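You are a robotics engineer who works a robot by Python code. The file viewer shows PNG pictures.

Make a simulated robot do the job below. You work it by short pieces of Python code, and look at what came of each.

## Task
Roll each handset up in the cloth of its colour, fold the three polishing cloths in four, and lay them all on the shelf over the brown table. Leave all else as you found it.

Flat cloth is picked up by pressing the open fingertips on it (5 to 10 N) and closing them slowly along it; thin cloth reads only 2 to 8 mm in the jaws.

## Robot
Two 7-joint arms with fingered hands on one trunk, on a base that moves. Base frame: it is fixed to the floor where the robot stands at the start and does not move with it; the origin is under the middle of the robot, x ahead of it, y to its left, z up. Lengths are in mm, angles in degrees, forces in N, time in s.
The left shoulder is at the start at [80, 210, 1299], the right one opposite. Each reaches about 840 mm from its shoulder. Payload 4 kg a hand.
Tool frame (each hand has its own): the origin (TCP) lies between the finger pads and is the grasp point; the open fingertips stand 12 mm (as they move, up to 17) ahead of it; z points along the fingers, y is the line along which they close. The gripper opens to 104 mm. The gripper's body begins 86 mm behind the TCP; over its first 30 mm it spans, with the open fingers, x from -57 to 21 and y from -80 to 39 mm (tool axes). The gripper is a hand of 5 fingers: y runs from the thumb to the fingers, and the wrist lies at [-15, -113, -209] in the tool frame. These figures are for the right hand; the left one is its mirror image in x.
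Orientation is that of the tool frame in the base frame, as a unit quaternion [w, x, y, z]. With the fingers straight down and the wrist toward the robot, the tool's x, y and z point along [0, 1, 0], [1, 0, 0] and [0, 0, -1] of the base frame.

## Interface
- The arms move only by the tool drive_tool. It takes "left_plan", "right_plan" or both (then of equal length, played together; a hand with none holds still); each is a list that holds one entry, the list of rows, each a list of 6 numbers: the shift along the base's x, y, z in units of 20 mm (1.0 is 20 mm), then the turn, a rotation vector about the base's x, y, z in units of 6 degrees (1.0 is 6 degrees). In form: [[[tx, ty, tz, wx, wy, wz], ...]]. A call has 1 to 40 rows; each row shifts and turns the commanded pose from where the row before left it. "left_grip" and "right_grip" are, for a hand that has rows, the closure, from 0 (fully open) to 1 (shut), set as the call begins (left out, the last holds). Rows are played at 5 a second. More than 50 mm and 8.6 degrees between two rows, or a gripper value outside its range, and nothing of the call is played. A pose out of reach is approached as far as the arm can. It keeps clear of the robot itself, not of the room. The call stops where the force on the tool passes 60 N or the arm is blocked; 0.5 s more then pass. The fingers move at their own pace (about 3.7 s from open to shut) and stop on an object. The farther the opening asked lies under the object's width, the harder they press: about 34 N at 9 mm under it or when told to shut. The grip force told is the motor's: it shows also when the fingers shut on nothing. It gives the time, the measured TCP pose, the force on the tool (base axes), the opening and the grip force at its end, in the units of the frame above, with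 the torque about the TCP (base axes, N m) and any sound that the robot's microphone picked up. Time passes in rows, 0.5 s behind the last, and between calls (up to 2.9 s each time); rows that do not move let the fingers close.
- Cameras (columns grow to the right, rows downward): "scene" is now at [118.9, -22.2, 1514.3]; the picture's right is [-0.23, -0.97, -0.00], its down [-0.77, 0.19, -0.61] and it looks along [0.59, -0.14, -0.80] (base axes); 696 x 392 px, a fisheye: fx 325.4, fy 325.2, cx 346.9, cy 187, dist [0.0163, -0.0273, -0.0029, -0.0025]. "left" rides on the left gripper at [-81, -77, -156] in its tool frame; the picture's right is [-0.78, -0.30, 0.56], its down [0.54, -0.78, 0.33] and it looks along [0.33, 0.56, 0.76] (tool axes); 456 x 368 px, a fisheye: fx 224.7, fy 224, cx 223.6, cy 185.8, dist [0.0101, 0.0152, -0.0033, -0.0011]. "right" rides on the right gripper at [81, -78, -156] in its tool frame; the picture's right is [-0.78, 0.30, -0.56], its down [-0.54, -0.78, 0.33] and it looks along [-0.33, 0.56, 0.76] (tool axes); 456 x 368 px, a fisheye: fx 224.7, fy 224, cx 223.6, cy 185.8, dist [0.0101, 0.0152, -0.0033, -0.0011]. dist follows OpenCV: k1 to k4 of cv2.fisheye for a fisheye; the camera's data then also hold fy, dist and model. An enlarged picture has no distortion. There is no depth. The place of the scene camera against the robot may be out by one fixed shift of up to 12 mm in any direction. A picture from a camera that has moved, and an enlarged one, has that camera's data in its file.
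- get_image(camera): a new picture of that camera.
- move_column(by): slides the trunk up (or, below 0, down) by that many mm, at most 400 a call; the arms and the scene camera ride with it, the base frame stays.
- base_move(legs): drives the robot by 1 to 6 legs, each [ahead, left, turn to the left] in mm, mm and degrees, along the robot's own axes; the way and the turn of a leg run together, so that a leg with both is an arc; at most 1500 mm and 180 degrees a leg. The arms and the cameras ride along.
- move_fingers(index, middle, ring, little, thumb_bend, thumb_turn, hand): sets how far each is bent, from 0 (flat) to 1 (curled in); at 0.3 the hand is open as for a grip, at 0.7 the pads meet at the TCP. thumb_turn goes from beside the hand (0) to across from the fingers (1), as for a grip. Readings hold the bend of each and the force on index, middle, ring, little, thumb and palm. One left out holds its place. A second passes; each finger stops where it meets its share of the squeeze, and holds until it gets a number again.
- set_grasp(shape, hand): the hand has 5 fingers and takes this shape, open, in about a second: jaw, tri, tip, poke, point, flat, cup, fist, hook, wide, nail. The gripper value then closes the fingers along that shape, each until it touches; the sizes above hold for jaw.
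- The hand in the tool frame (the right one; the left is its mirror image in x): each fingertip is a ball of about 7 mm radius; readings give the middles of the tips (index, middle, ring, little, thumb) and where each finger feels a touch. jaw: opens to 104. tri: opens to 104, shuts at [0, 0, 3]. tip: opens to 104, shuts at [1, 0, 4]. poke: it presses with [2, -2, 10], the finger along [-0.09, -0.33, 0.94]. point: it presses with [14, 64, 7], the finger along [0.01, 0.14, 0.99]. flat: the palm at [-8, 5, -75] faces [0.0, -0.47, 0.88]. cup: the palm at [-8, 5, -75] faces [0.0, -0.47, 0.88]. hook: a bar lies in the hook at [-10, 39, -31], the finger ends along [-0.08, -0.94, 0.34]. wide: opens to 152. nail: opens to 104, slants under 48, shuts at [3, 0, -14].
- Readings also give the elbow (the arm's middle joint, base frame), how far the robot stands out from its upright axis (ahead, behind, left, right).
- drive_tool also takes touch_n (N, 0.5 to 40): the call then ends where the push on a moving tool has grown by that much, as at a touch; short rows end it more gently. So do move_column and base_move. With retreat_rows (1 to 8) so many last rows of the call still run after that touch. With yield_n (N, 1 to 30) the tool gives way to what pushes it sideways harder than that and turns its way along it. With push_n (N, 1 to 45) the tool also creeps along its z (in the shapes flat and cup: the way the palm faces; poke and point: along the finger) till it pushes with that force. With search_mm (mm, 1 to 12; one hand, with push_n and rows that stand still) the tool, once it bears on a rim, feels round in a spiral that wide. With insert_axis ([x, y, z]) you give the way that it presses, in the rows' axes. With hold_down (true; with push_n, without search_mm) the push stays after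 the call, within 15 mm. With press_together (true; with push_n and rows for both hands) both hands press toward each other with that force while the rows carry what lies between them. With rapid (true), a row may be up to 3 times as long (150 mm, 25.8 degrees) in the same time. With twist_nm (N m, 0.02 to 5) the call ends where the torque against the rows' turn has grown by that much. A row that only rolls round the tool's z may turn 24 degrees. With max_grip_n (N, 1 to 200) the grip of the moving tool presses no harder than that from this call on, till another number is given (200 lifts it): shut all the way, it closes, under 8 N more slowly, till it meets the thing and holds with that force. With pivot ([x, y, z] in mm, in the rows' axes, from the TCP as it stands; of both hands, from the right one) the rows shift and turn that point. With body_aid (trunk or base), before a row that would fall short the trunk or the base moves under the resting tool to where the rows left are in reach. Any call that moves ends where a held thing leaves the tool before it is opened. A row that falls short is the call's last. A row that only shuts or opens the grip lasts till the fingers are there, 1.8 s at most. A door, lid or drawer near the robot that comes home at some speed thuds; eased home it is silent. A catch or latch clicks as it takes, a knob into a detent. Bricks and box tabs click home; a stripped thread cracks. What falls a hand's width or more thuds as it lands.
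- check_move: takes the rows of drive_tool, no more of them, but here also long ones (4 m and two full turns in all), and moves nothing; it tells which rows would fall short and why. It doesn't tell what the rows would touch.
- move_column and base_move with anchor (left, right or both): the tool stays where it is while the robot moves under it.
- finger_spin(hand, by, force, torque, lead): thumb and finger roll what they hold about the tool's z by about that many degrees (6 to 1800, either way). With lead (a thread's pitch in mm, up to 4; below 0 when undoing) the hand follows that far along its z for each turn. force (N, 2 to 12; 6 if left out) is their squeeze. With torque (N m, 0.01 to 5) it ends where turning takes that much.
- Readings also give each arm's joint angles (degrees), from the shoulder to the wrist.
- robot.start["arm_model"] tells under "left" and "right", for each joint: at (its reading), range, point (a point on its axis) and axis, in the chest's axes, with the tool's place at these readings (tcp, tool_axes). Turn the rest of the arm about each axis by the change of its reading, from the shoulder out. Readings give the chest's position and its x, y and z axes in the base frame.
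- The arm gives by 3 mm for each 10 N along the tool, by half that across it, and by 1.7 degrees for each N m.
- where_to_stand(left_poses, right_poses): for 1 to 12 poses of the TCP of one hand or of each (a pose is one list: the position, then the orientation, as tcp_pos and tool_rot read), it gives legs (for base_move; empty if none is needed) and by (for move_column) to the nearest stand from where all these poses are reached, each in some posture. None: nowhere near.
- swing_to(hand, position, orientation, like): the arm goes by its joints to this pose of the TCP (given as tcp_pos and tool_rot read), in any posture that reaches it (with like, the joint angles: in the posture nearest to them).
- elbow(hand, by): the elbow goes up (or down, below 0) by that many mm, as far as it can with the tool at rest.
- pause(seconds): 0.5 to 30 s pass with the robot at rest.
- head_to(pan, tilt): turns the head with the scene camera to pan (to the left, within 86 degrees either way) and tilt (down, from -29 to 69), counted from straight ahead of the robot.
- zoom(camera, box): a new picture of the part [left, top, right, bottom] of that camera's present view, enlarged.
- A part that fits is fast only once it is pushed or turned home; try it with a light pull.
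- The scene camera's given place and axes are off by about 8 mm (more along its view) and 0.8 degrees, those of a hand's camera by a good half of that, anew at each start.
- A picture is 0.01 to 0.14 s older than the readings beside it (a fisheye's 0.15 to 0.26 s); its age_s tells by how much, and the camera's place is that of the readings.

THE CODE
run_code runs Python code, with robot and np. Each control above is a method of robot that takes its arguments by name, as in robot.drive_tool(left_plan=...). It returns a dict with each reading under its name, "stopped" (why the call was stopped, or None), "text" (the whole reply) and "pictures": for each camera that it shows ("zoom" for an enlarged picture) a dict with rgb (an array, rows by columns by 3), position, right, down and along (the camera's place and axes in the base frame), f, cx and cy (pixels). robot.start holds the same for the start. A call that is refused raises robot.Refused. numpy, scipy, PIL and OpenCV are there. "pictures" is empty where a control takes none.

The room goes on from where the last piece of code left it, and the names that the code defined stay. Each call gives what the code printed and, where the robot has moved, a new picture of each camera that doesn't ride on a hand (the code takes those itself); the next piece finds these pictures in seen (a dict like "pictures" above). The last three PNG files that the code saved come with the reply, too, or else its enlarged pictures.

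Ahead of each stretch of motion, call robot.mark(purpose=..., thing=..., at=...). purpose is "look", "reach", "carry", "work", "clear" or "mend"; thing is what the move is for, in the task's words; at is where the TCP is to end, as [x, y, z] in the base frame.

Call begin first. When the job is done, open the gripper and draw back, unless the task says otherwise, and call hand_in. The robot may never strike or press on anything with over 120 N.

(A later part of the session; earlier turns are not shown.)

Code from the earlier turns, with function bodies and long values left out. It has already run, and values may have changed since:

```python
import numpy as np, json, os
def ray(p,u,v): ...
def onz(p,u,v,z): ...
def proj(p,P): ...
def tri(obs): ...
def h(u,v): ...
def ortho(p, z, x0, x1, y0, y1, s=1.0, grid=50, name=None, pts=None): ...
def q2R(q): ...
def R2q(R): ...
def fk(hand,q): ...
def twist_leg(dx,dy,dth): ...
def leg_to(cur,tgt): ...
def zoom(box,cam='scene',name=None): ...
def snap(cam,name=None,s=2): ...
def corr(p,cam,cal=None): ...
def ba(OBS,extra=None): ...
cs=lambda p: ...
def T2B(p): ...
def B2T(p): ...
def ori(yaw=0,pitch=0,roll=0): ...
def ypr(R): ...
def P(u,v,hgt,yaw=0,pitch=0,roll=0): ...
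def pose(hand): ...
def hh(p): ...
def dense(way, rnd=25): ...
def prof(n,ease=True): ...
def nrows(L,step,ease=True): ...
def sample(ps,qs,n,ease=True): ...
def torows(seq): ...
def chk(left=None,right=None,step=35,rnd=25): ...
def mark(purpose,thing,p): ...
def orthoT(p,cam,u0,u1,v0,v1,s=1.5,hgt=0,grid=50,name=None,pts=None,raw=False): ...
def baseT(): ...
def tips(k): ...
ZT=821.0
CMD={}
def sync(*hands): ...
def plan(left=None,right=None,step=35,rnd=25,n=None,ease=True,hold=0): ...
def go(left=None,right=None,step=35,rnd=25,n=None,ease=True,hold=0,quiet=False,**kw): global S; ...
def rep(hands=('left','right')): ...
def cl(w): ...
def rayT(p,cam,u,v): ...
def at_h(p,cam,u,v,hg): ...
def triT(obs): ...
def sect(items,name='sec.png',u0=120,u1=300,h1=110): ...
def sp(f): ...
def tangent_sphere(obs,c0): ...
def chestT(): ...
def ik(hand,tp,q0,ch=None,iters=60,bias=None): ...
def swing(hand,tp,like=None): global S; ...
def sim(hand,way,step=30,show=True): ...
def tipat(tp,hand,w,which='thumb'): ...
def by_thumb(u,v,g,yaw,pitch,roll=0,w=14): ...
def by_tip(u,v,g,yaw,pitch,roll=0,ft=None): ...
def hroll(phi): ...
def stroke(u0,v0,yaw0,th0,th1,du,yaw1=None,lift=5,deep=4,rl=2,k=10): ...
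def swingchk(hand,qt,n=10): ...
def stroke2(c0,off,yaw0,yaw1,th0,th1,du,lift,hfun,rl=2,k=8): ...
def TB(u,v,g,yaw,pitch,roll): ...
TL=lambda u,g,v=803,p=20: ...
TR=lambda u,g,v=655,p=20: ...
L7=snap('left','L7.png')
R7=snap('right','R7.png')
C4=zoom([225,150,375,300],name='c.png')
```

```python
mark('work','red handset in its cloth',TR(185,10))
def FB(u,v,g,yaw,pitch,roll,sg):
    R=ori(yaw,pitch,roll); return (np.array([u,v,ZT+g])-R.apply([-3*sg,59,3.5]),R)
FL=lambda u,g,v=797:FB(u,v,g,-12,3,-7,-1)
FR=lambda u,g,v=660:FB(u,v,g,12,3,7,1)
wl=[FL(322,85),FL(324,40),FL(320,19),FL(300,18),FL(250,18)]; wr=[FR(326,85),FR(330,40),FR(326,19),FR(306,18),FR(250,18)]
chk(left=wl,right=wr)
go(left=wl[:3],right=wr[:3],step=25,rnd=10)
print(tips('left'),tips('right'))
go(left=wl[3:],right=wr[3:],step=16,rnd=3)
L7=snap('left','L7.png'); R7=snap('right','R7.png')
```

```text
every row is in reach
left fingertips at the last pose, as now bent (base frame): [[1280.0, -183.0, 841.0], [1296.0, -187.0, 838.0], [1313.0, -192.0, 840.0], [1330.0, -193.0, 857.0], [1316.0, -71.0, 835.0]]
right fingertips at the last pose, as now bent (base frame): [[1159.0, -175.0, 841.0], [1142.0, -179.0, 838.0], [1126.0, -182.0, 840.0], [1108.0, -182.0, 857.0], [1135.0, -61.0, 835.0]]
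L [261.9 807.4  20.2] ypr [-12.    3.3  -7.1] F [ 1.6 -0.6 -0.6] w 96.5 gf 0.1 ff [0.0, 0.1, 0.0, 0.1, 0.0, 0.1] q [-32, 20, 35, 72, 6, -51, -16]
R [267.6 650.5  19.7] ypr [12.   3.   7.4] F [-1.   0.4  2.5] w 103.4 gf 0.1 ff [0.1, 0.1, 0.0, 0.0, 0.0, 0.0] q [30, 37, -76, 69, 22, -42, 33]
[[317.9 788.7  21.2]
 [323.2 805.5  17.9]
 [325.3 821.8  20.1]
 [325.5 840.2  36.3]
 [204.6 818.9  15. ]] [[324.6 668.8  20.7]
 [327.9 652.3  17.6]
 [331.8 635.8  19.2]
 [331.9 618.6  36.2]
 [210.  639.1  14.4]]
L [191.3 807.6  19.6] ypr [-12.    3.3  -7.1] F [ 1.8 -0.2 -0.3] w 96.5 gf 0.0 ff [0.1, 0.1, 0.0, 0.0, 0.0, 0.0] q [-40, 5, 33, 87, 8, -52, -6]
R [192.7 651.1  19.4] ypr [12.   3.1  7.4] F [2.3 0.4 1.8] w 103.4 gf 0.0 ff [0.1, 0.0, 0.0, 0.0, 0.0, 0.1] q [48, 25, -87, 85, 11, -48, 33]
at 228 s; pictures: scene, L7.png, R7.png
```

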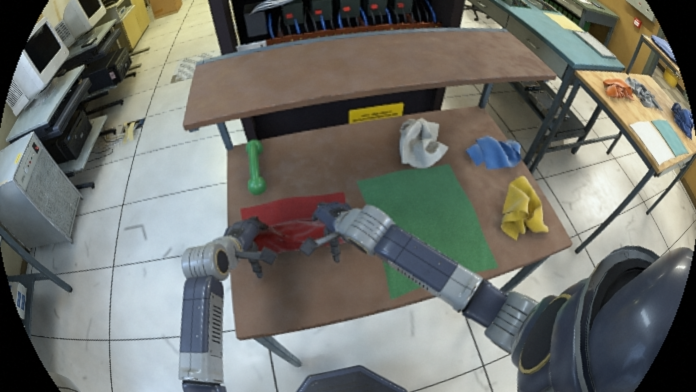

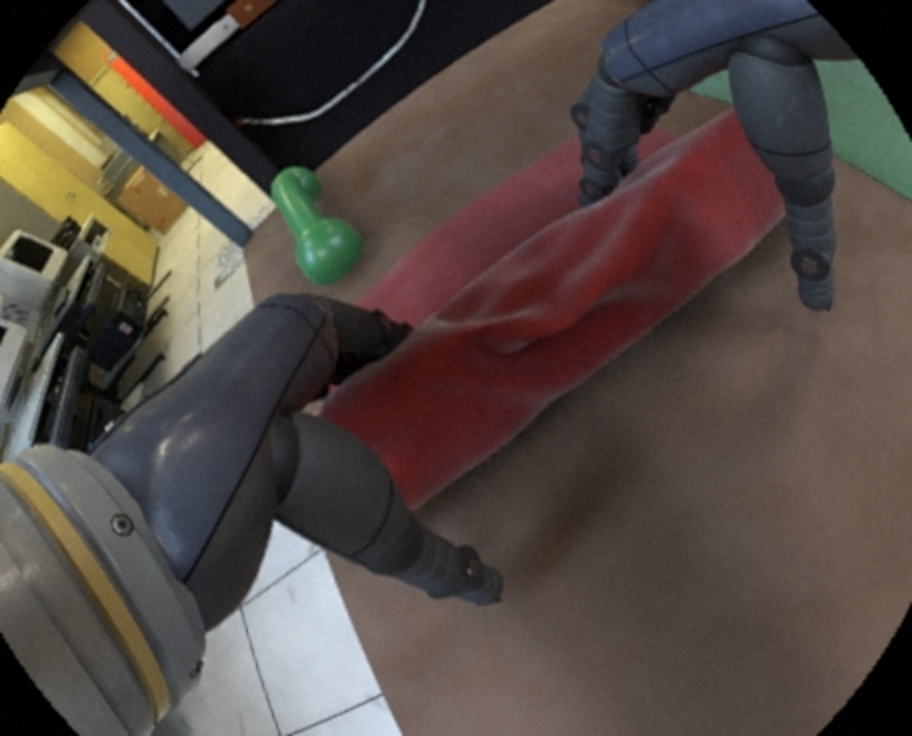

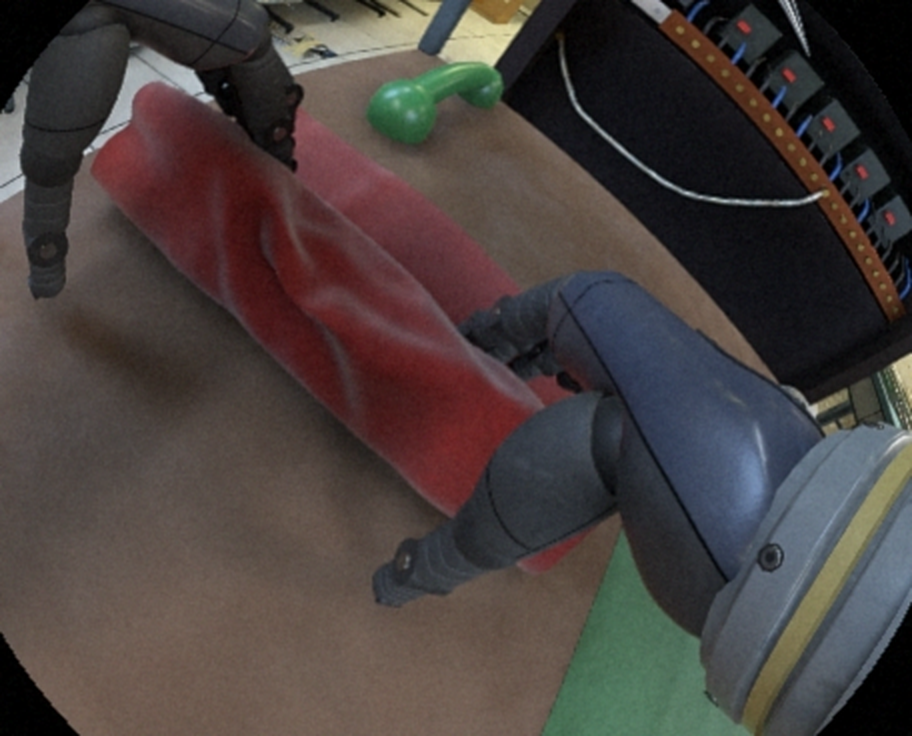

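```python
print([at_h(R7,'right',*h(*q),8) for q in ((190,270),(300,392),(400,480))],[at_h(L7,'left',*h(*q),8) for q in ((450,480),(620,353),(730,266))])
pl=[(160,11),(188,9.5),(196,14),(204,25),(222,42),(243,52),(262,56)]
go(left=[FL(262,24),TL(*pl[0])]+[TL(*p) for p in pl[1:2]],right=[FR(262,24),TR(*pl[0])]+[TR(*p) for p in pl[1:2]],step=22,rnd=8)
go(left=[TL(*p) for p in pl[2:]],right=[TR(*p) for p in pl[2:]],step=9,rnd=4,touch_n=12)
L7=snap('left','L7.png'); R7=snap('right','R7.png')
```

```text
[array([184. , 789.7,   8. ]), array([174.7, 714.1,   8. ]), array([171.7, 659.2,   8. ])] [array([184.1, 816.8,   8. ]), array([179.7, 723. ,   8. ]), array([174.8, 654.6,   8. ])]
L [241.9 797.   31.8] ypr [ -7.9  20.3 -15.2] F [ 0.3 -1.5 -0.9] w 95.8 gf 0.0 ff [0.0, 0.0, 0.0, 0.1, 0.0, 0.0] q [-37, 5, 33, 80, 29, -30, -21]
R [242.5 662.7  32.2] ypr [ 8.1 19.8 15. ] F [-0.6 -0.6  0. ] w 103.4 gf 0.0 ff [0.0, 0.0, 0.1, 0.0, 0.1, 0.0] q [50, 19, -83, 78, 4, -23, 34]
L [316.2 796.7  78.3] ypr [ -8.1  20.3 -15. ] F [-0.7  0.3  0.4] w 95.8 gf 0.0 ff [0.0, 0.0, 0.1, 0.0, 0.0, 0.1] q [-31, 21, 37, 73, 24, -39, -27]
R [316.7 661.9  78.5] ypr [ 8.1 19.8 15. ] F [-1.8  0.6  1.2] w 96.1 gf 0.1 ff [0.0, 0.0, 0.0, 0.1, 0.1, 0.1] q [33, 35, -74, 71, 13, -27, 41]
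at 235 s; pictures: scene, L7.png, R7.png
```

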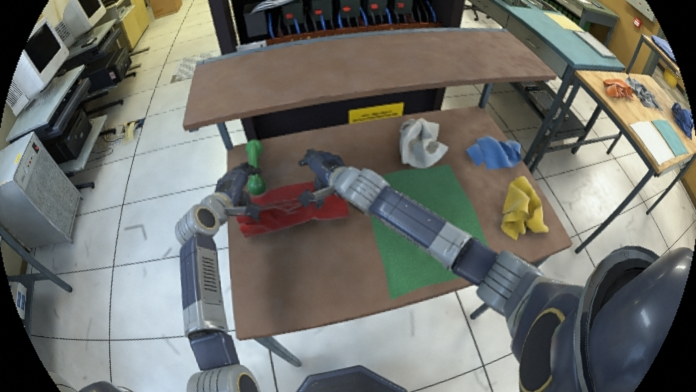

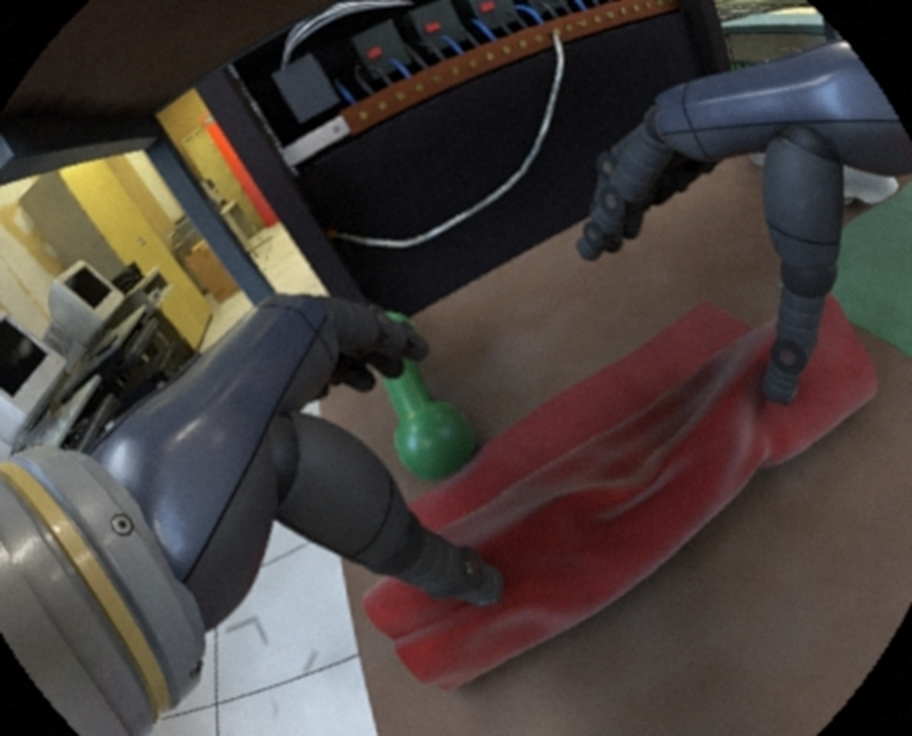

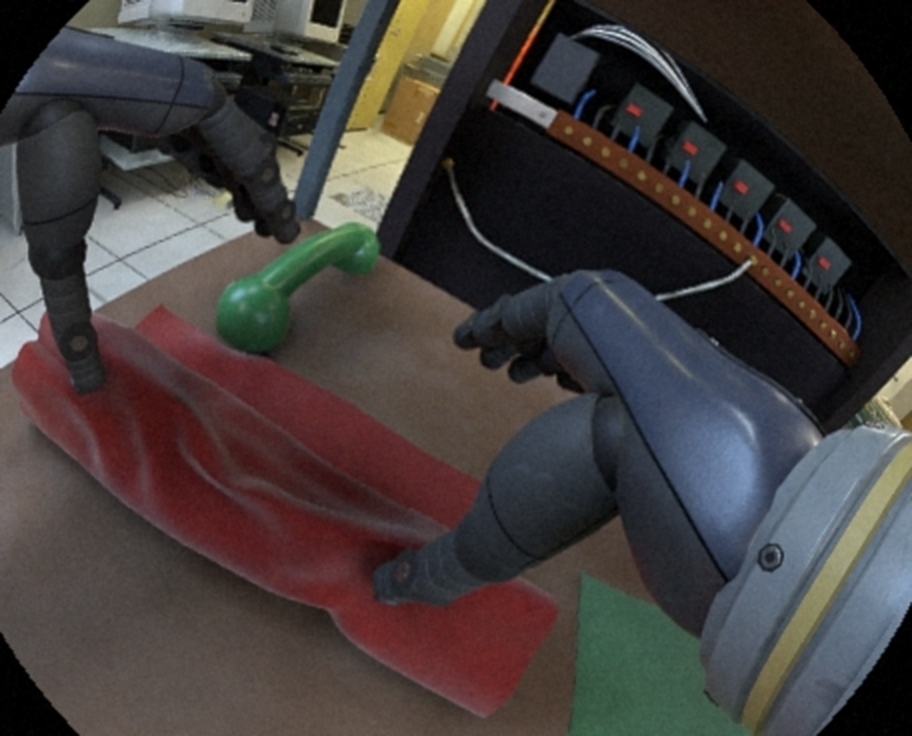

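```python
mark('mend','red handset in its cloth',P(270,655,95))
wl=[TL(258,72),P(262,803,100,0,28,-20)]; wr=[TR(258,72),P(262,655,100,0,28,20)]
go(left=wl,right=wr,step=20,rnd=10,left_grip=cl(70),right_grip=cl(70))
L7=snap('left','L7.png'); R7=snap('right','R7.png'); C4=zoom([225,150,375,300],name='c.png')
```

```text
L [262.5 804.  100.7] ypr [  0.1  28.  -20.3] F [ 1.7  0.5 -1. ] w 69.5 gf 0.0 ff [0.1, 0.0, 0.0, 0.0, 0.1, 0.1] q [-42, 4, 37, 88, 25, -26, -10]
R [263.  655.2 100.7] ypr [ 0.  28.2 20.1] F [-1.4 -0.7  1.2] w 69.5 gf 0.1 ff [0.0, 0.1, 0.1, 0.0, 0.1, 0.0] q [51, 13, -76, 86, -3, -22, 36]
at 237 s; pictures: scene, L7.png, R7.png, c.png
```

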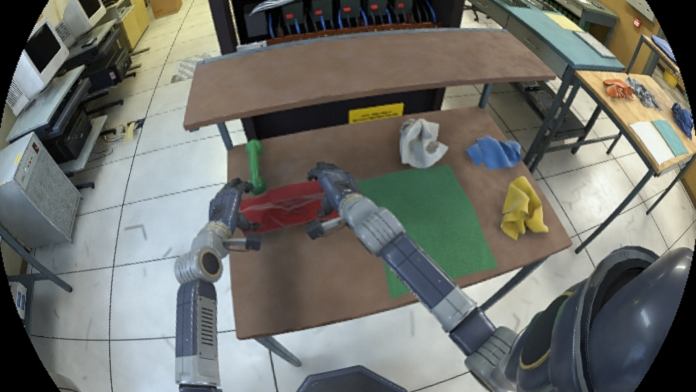

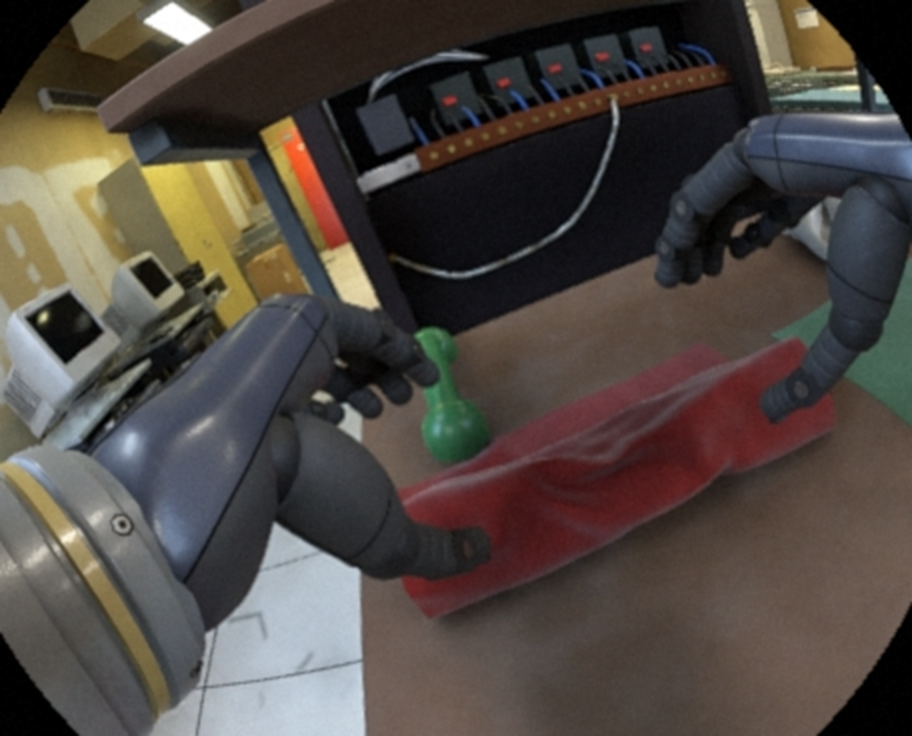

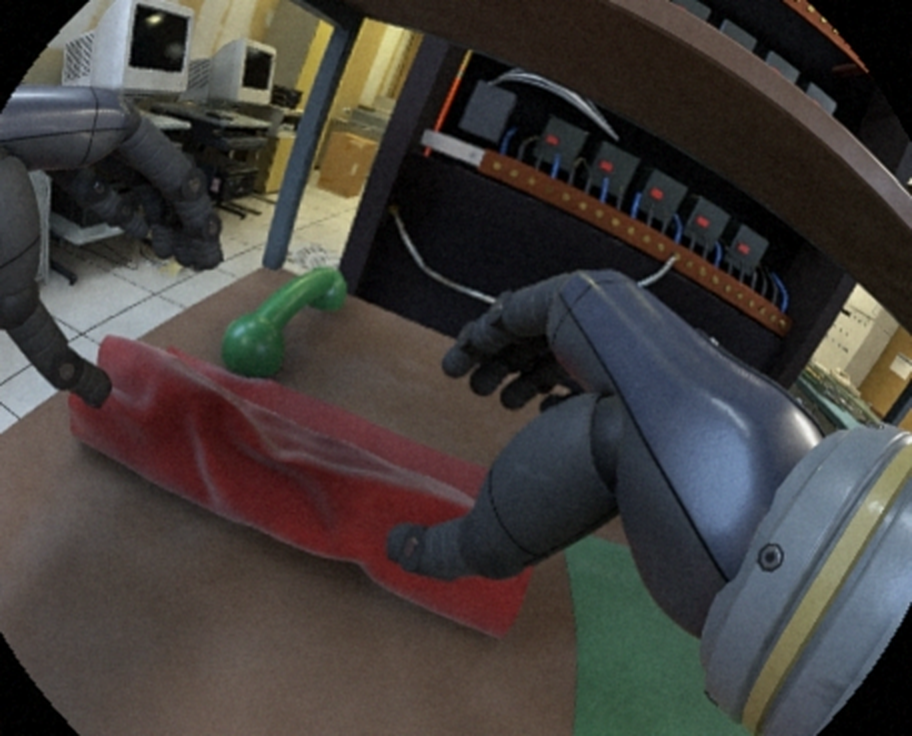

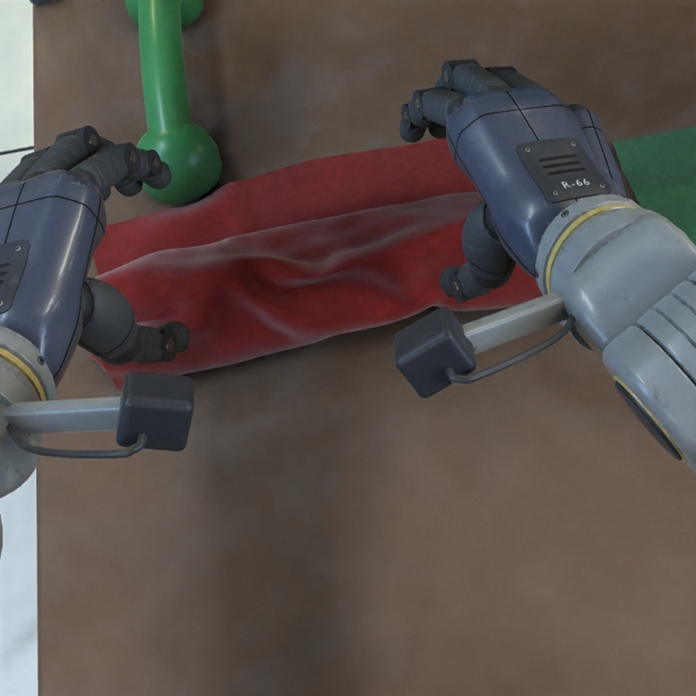

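```python
print([at_h(C4,'scene',*q,10) for q in ((200,372),(330,337),(420,311),(510,306))],[at_h(C4,'scene',*q,43) for q in ((170,249),(330,214),(450,194))])
mark('reach','red handset in its cloth',P(286,655,31))
wl=[P(270,803,62,0,28,-20),P(279,803,32.5,0,28,-20)]; wr=[P(275,654,62,0,28,20),P(286,654,32.5,0,28,20)]
go(left=wl,right=wr,step=16,rnd=6,touch_n=10)
print(tips('left'),tips('right'))
L7=snap('left','L7.png'); R7=snap('right','R7.png')
```

```text
[array([242.9, 810.3,  10. ]), array([248.3, 735.8,  10. ]), array([253.4, 682.6,  10. ]), array([244.4, 630.9,  10. ])] [array([307.4, 815.4,  43. ]), array([310.2, 723. ,  43. ]), array([308. , 652.3,  43. ])]
L [279.2 804.2  33.1] ypr [  0.1  28.  -20.2] F [-0.2 -0.3 -0.2] w 69.5 gf 0.1 ff [0.1, 0.0, 0.0, 0.0, 0.0, 0.0] q [-34, 8, 33, 71, 48, -17, -37]
R [286.5 654.8  32.6] ypr [ 0.  28.2 20.2] F [-1.2 -0.6  0.4] w 69.5 gf 0.1 ff [0.0, 0.0, 0.0, 0.0, 0.0, 0.0] q [33, 15, -59, 68, -13, -10, 47]
[[317.4 798.   51.3]
 [320.4 813.8  46.3]
 [320.5 831.   43.6]
 [319.8 848.9  50.5]
 [242.  803.    9.8]] [[323.9 661.6  51. ]
 [327.1 646.3  46.3]
 [328.9 629.   45.1]
 [324.2 612.1  48.6]
 [250.  656.1   9.8]]
at 241 s; pictures: scene, L7.png, R7.png
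```

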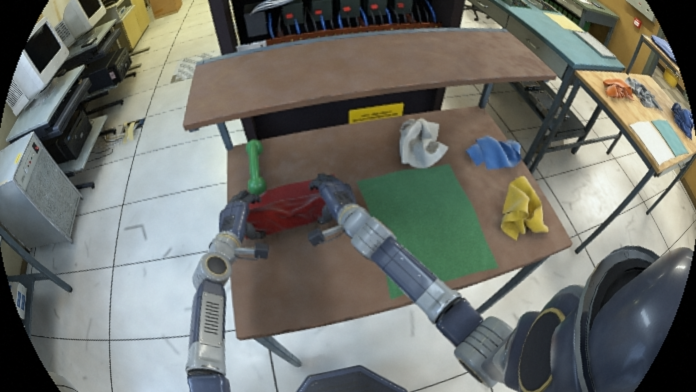

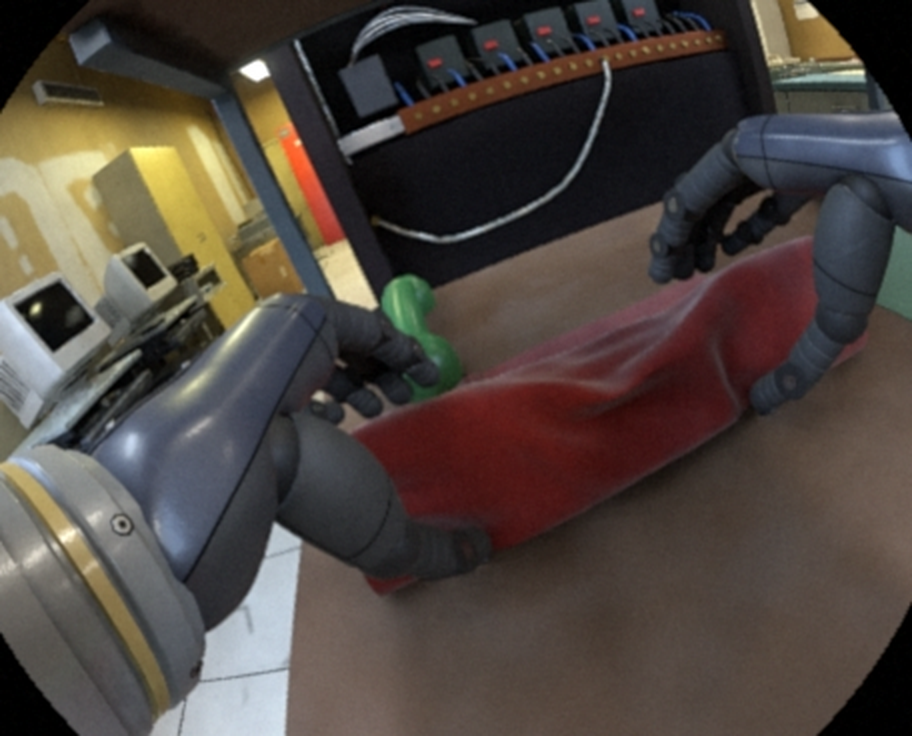

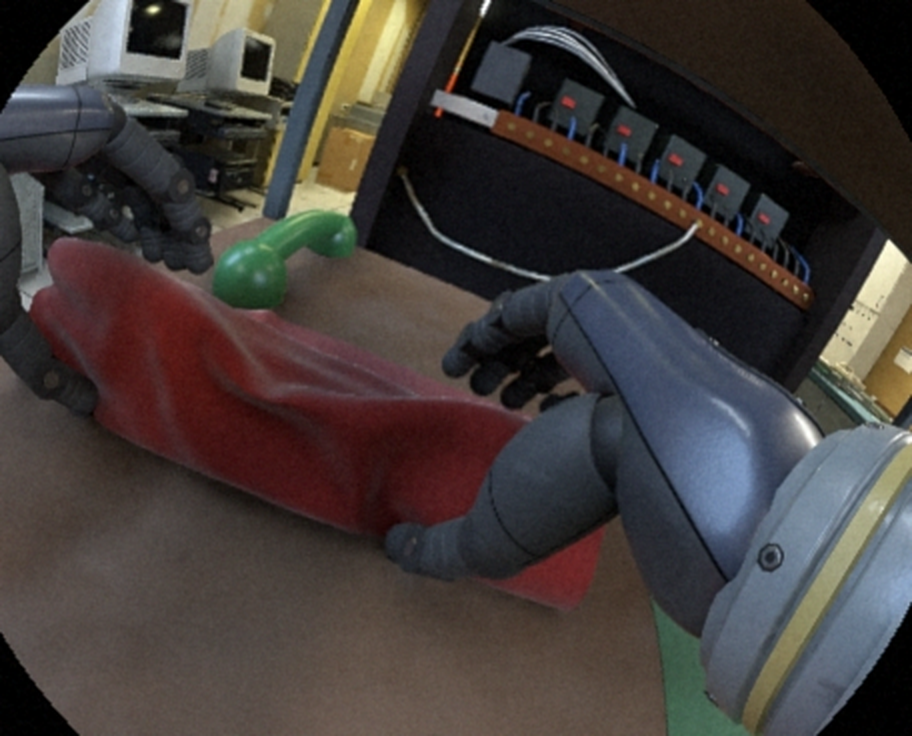

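```python
go(left=[P(278,803,28,0,28,-20)],right=[P(284,654,28,0,28,20)],n=5,ease=False,hold=3,left_grip=1,right_grip=1,max_grip_n=18)
print(tips('left'),tips('right'))
L7=snap('left','L7.png'); R7=snap('right','R7.png')
```

```text
off by [1.8 1.9 8.7]
L [277.5 804.9  29.3] ypr [  0.1  28.  -20.2] F [ 2.1  0.9 -0.1] w 0.0 gf 8.0 ff [0.5, 0.0, 0.0, 0.0, 0.1, 0.0] q [-34, 8, 33, 70, 50, -17, -40]
R [285.8 655.9  36.7] ypr [ 0.2 28.9 20.5] F [ 1.7  0.2 13. ] w 21.7 gf 5.8 ff [0.3, 1.0, 0.0, 0.0, 0.5, 0.0] q [33, 15, -59, 68, -13, -9, 46]
[[282.  797.5  29.5]
 [281.9 813.3  22.2]
 [281.5 830.5  19.9]
 [317.  849.9  46.4]
 [271.3 803.4  22.9]] [[297.1 661.9  41.3]
 [303.9 647.2  39.4]
 [313.  630.5  40.2]
 [305.7 610.7  42.4]
 [272.2 659.   27.5]]
at 245 s; pictures: scene, L7.png, R7.png
```

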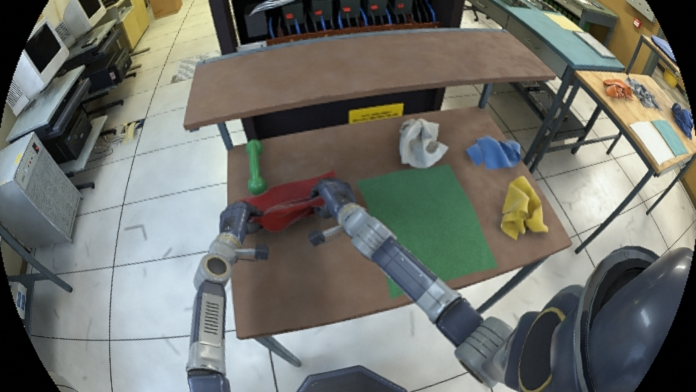

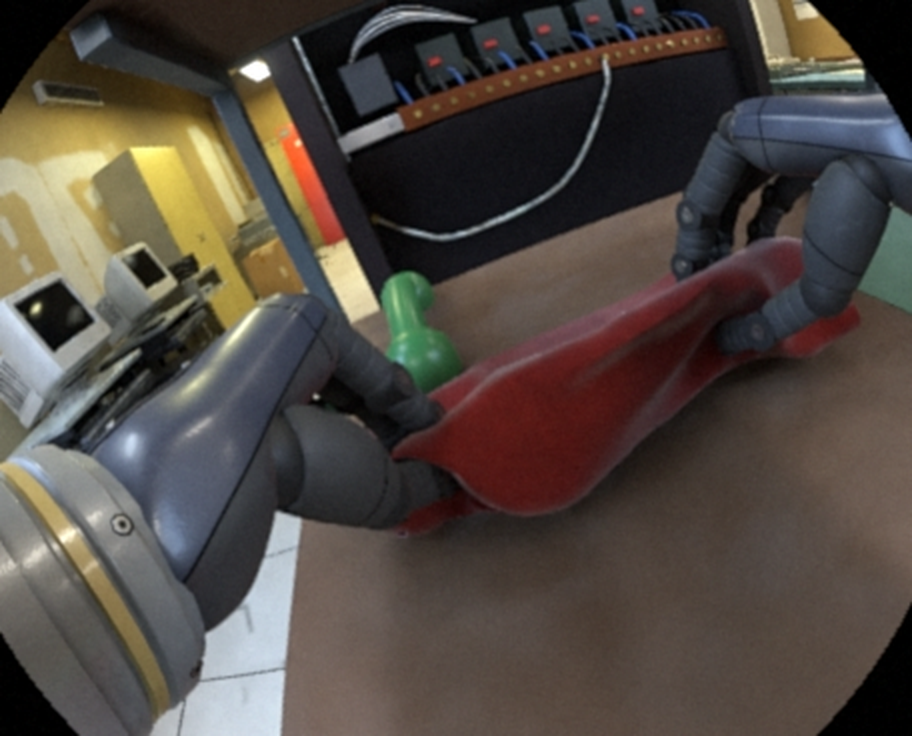

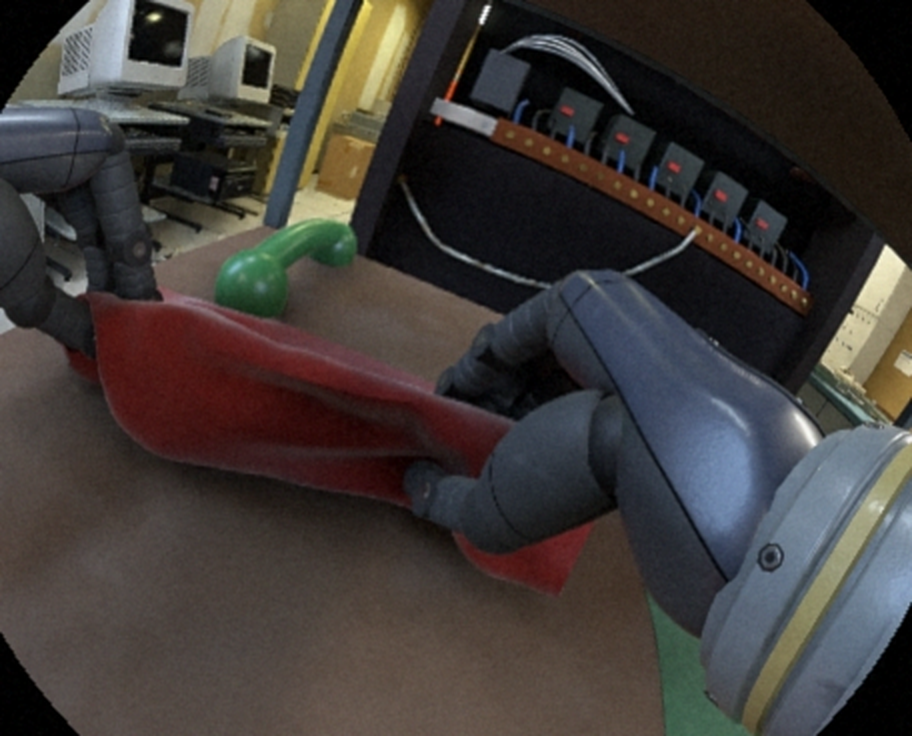

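```python
CMD['right']=P(284,654,28,0,28,20)
go(left=[P(278,803,38,0,26,-20)],right=[P(285,654,42,0,26,20)],n=3,hold=5,left_grip=cl(60),right_grip=cl(70),quiet=True)
go(left=[P(270,815,80,0,22,-18),P(190,900,125,-15,10,-10)],right=[P(275,645,85,0,22,18),P(170,570,135,15,10,10)],step=36,rnd=12)
L7=snap('left','L7.png'); R7=snap('right','R7.png'); C4=zoom([225,150,375,300],name='c.png')
```

```text
L [189.6 901.1 126.4] ypr [-15.   10.3 -10.2] F [ 1.5 -1.6 -1.6] w 58.5 gf 0.1 ff [0.0, 0.1, 0.1, 0.1, 0.1, 0.0] q [-26, 8, 43, 103, 28, -72, -30]
R [170.3 570.2 135. ] ypr [15.2 10.1 10.1] F [0.6 1.  2.6] w 71.4 gf 0.2 ff [0.1, 0.0, 0.0, 0.0, 0.0, 0.1] q [78, 36, -100, 108, 32, -51, 19]
at 249 s; pictures: scene, L7.png, R7.png, c.png
```

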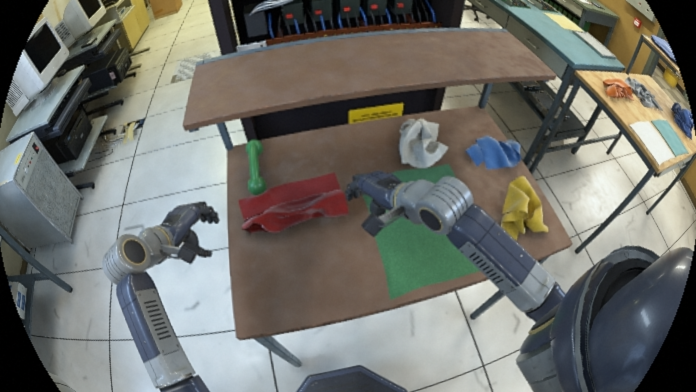

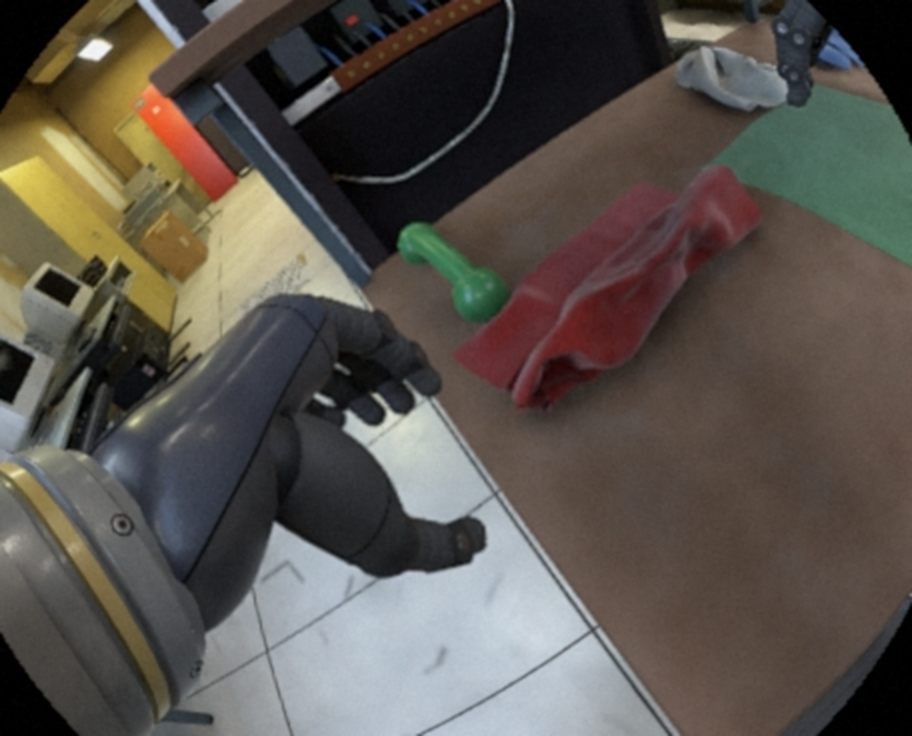

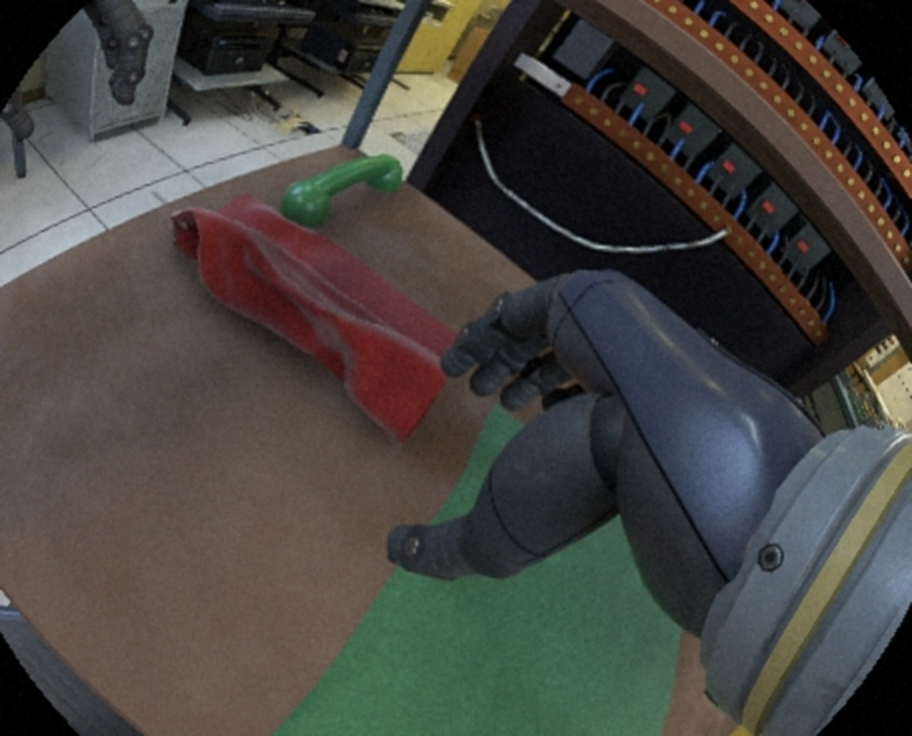

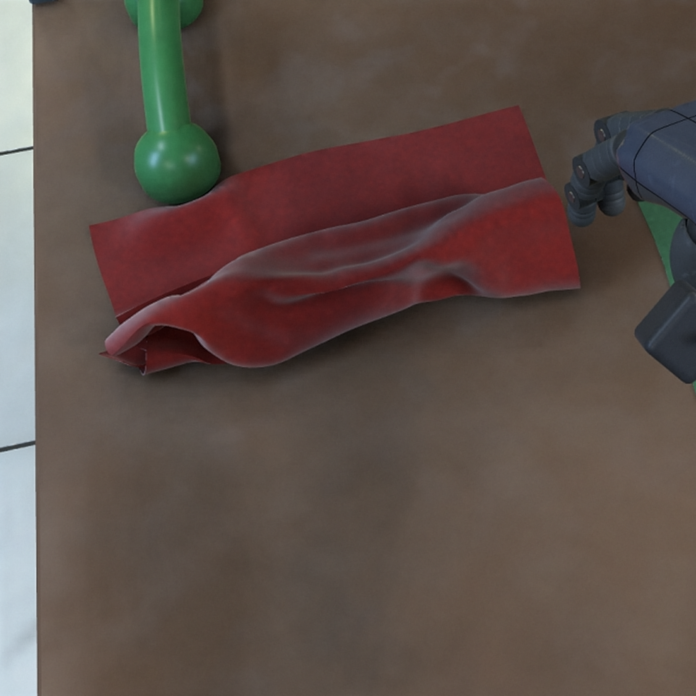

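```python
orthoT(C4,'scene',180,420,560,920,s=2.4,hgt=26,name='o0.png')
orthoT(L7,'left',180,420,560,920,s=2.4,hgt=26,name='o1.png')
S=robot.set_grasp(shape='flat',hand='left'); print(S['left_fingertips'],S['left_bend'])
n_=np.array([0,-0.47,0.88]); print([round(float(np.dot(np.array(t)-[8,5,-75],n_)),1) for t in S['left_fingertips']])
zoom([90,180,240,300],name='c.png')
```

```text
[[-10.9, 94.0, -22.1], [11.3, 99.0, -12.9], [33.4, 94.5, -21.2], [53.8, 71.3, -31.4], [-46.5, 52.5, -44.9]] [0.02, 0.05, 0.03, 0.06, 0.34, 0.16]
[4.7, 10.5, 5.3, 7.2, 4.2]
at 250 s; pictures: scene, o0.png, o1.png, c.png
```

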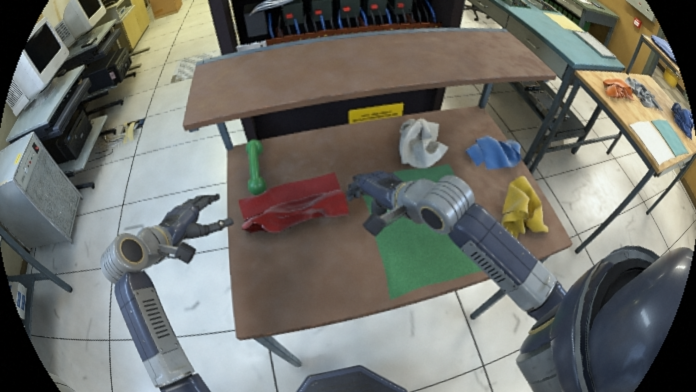

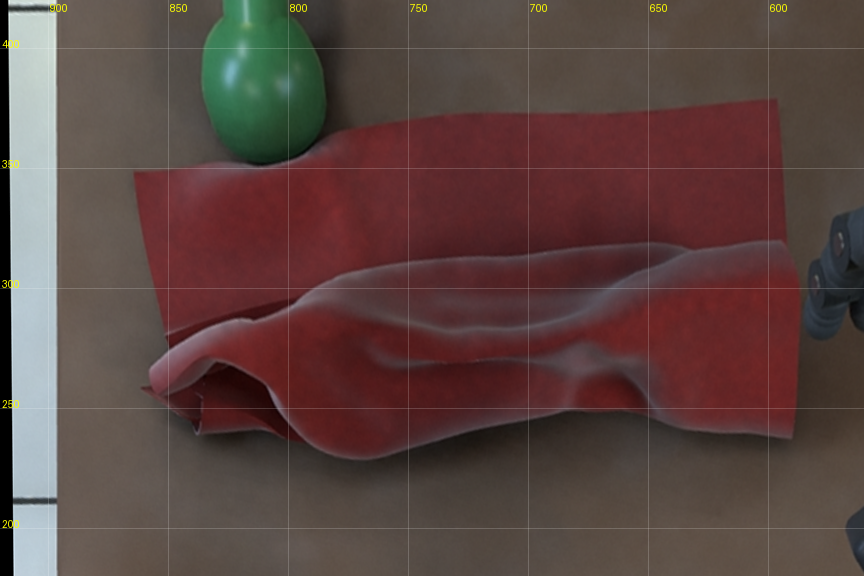

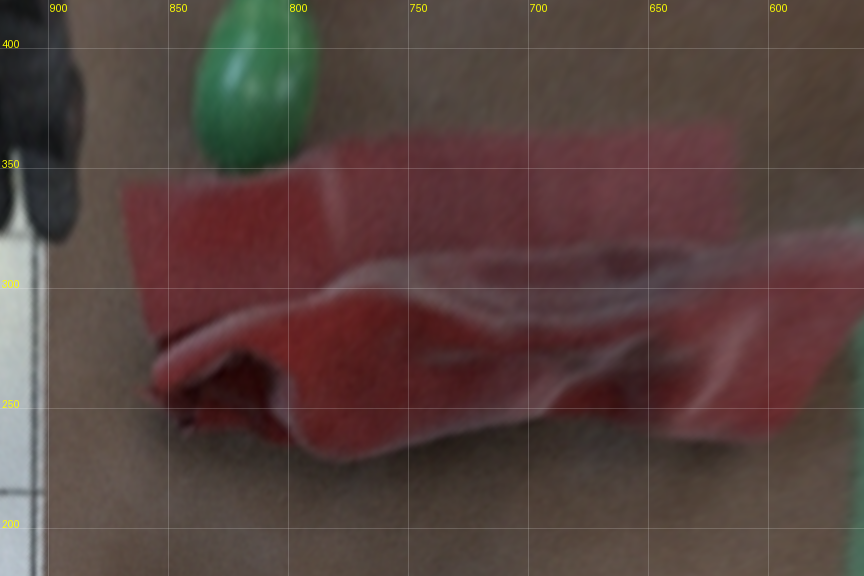

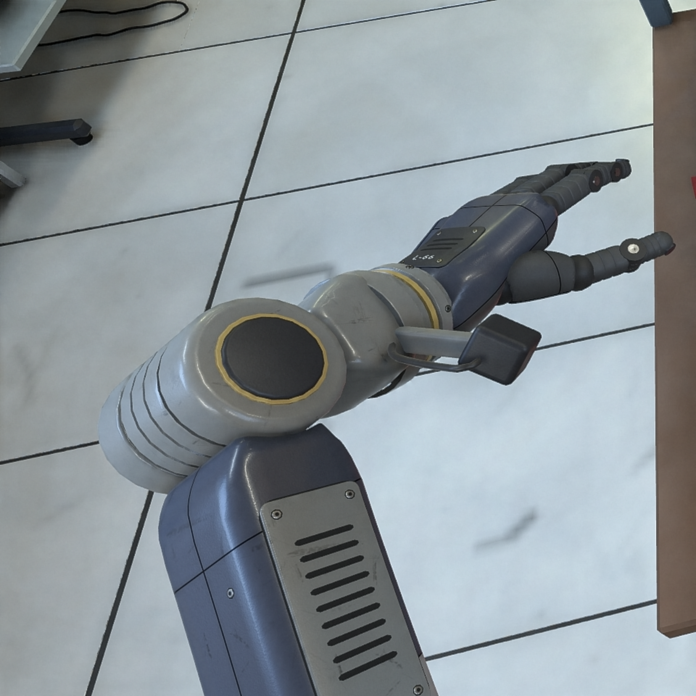

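```python
def FT(u,v,g,yaw,pitch,roll=0,x=1):
    R=ori(yaw,pitch,roll); return (np.array([u,v,ZT+g])-R.apply([x,97,-17]),R)
for yw in (0,-12,-25):
    w=[FT(262,800,110,yw,38),FT(274,772,75,yw,39),FT(274,772,58,yw,39),FT(354,772,58,yw,39)]
    print(yw); o=sim('left',w); print(o[-5:].round())
```

```text
0
end [ -18.   13.  -11.   49. -110.  -29.  123.    0.] min [ -37.  -11.  -12.   49. -110.  -72.  -30.    0.] max [-16.  13.  43. 103.  27. -20. 123.   0.] elbow [-173.5  914.2  196.8]
[[ -20.   -1.  -12.   65. -104.  -33.  116.    0.]
 [ -20.    3.  -12.   60. -107.  -32.  119.    0.]
 [ -19.    8.  -11.   55. -108.  -30.  120.    0.]
 [ -18.   12.  -11.   51. -109.  -29.  122.    0.]
 [ -18.   13.  -11.   49. -110.  -29.  123.    0.]]
-12
end [ 21.  15. -54.  52.  57.  19. -38.   0.] min [-37. -11. -56.  52.  -3. -72. -38.   0.] max [ 37.  15.  43. 102.  57.  19.   2.   0.] elbow [-166.6  965.3  200.4]
[[ 30.  -6. -43.  68.   9.  12. -13.   0.]
 [ 37.   0. -55.  63.  27.  14. -25.   0.]
 [ 29.   8. -56.  58.  49.  17. -37.   0.]
 [ 24.  13. -54.  54.  55.  18. -38.   0.]
 [ 21.  15. -54.  52.  57.  19. -38.   0.]]
-25
end [ -26.   15.   34.   49.  103.  -29. -123.    0.] min [ -40.  -10.   29.   49.   27.  -72. -127.    0.] max [-26.  15.  43. 102. 122. -19. -30.   0.] elbow [-171.1  888.5  199.4]
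[[ -35.   -2.   29.   66.  122.  -21. -127.    0.]
 [ -34.    3.   32.   61.  116.  -24. -126.    0.]
 [ -30.    9.   34.   55.  109.  -27. -123.    0.]
 [ -27.   13.   34.   51.  105.  -29. -123.    0.]
 [ -26.   15.   34.   49.  103.  -29. -123.    0.]]
at 250 s; pictures: none, as the robot has not moved
```

```python
mark('reach','red handset in its cloth',FT(274,772,58,-12,39))
w=[FT(262,800,115,-12,37),FT(274,771,80,-12,39)]
chk(left=w+[FT(274,771,58,-12,39),FT(354,766,58,-12,39)])
go(left=w,step=36,rnd=15); print(tips('left'))
go(left=[FT(274,771,50,-12,39)],n=8,ease=False,touch_n=5); print(tips('left'))
R7=snap('right','R7.png'); L7=snap('left','L7.png')
```

```text
every row is in reach
left fingertips at the last pose, as now bent (base frame): [[1242.0, -278.0, 882.0], [1261.0, -293.0, 878.0], [1284.0, -291.0, 882.0], [1311.0, -273.0, 876.0], [1220.0, -225.0, 874.0]]
L [210.6 784.4   6.4] ypr [-12.   39.2   0. ] F [-0.2 -0.   0.3] w 96.1 gf 0.0 ff [0.0, 0.0, 0.0, 0.1, 0.0, 0.0] q [30, -8, -41, 72, 1, 10, -7]
[[264.2 760.8  86.3]
 [280.8 780.2  88.4]
 [276.9 804.   87.3]
 [257.5 830.7  82.1]
 [215.6 741.   78.1]]
L [211.6 783.5 -21.1] ypr [-12.1  39.9  -0. ] F [-0.4 -0.8  4.4] w 0.0 gf 0.0 ff [0.6, 0.0, 0.1, 0.1, 0.0, 0.0] q [34, -5, -47, 64, 7, 16, -10]
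[[265.8 759.8  63.5]
 [280.5 780.   62.8]
 [277.1 803.2  60.5]
 [257.8 830.   55. ]
 [215.9 740.3  50.8]]
at 255 s; pictures: scene, R7.png, L7.png
```

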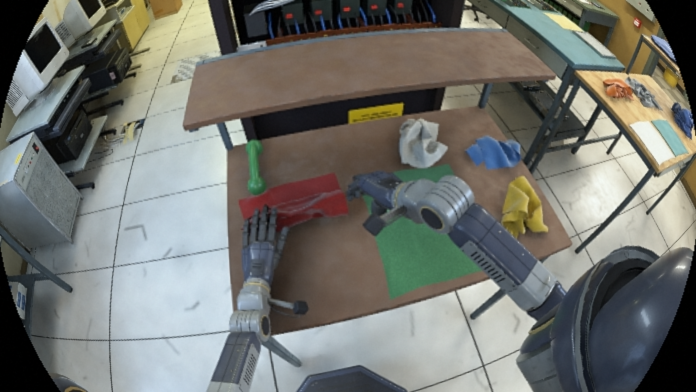

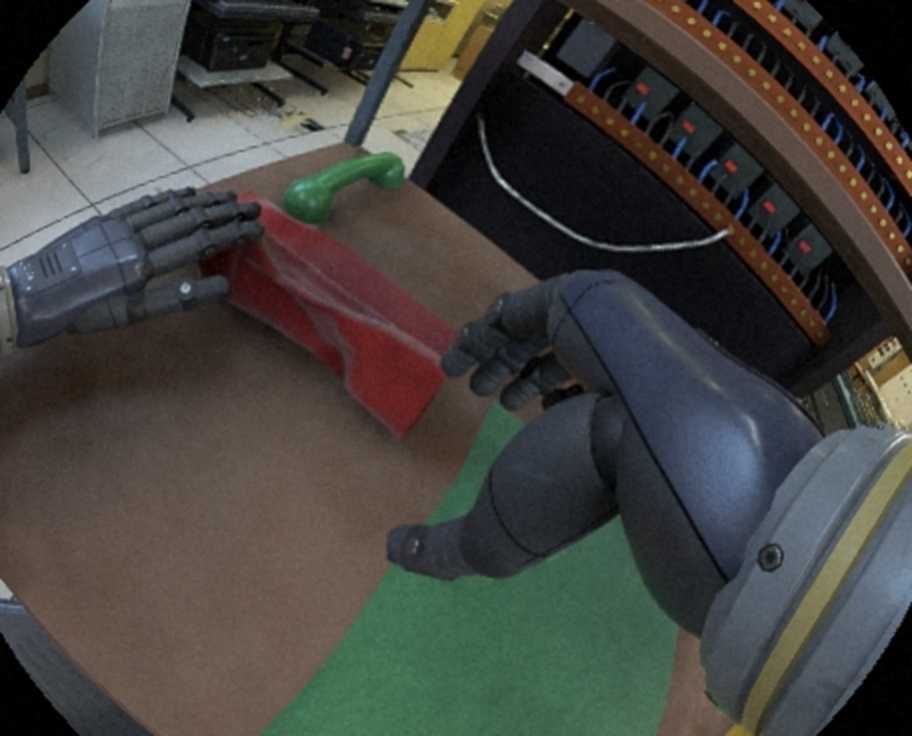

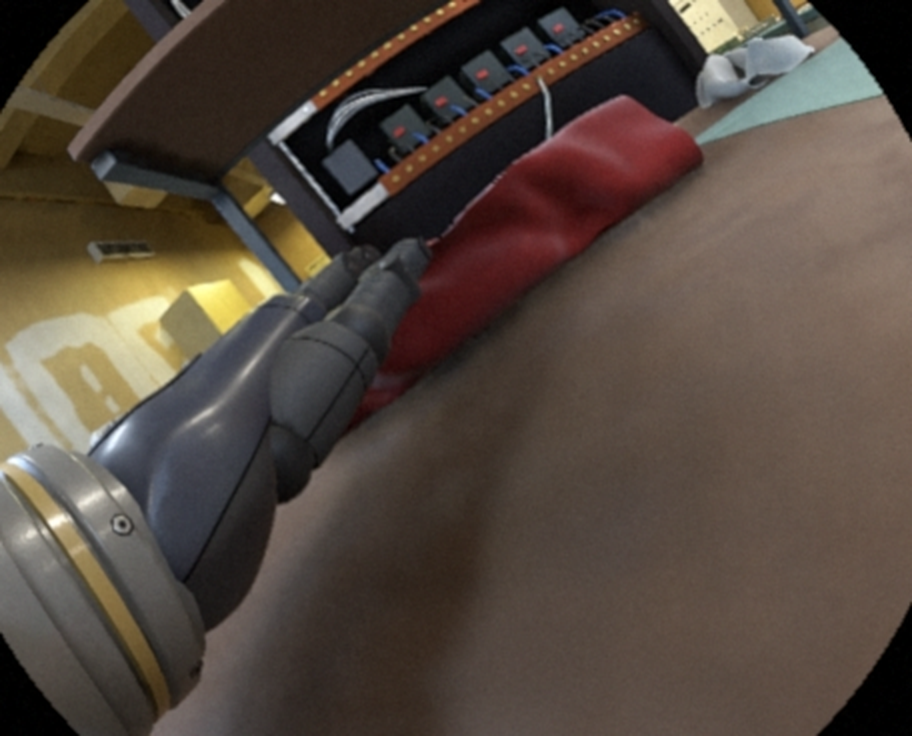

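```python
mark('work','red handset in its cloth',FT(354,768,56,-12,39))
CMD['left']=FT(274,771,50,-12,39)
go(left=[FT(314,769,51.5,-12,39)],n=5,ease=False); print(tips('left'))
Ra=zoom([70,70,250,250],'right','a.png')
go(left=[FT(354,768,54,-12,39)],n=5,ease=False); print(tips('left'))
Rb=zoom([70,70,250,250],'right','b.png')
```

```text
L [251.4 781.4 -19.2] ypr [-12.2  40.1   0.1] F [-0.7  0.3  5.7] w 96.1 gf 0.0 ff [0.4, 0.1, 0.0, 0.0, 0.0, 0.0] q [35, 7, -62, 58, 44, 19, -33]
[[305.3 758.   59. ]
 [319.8 777.8  65. ]
 [316.6 801.   62.7]
 [297.3 827.8  57.1]
 [255.3 738.2  52.7]]
L [290.8 781.4 -19.7] ypr [-12.1  39.4   0.1] F [-1.5 -0.6  2.2] w 0.0 gf 0.0 ff [0.1, 0.3, 0.0, 0.0, 0.0, 0.1] q [21, 16, -56, 51, 57, 21, -37]
[[344.9 757.7  60.8]
 [360.4 778.3  61.7]
 [356.9 801.   61.4]
 [337.5 827.7  56.2]
 [295.6 737.9  52. ]]
at 258 s; pictures: scene, a.png, b.png
```

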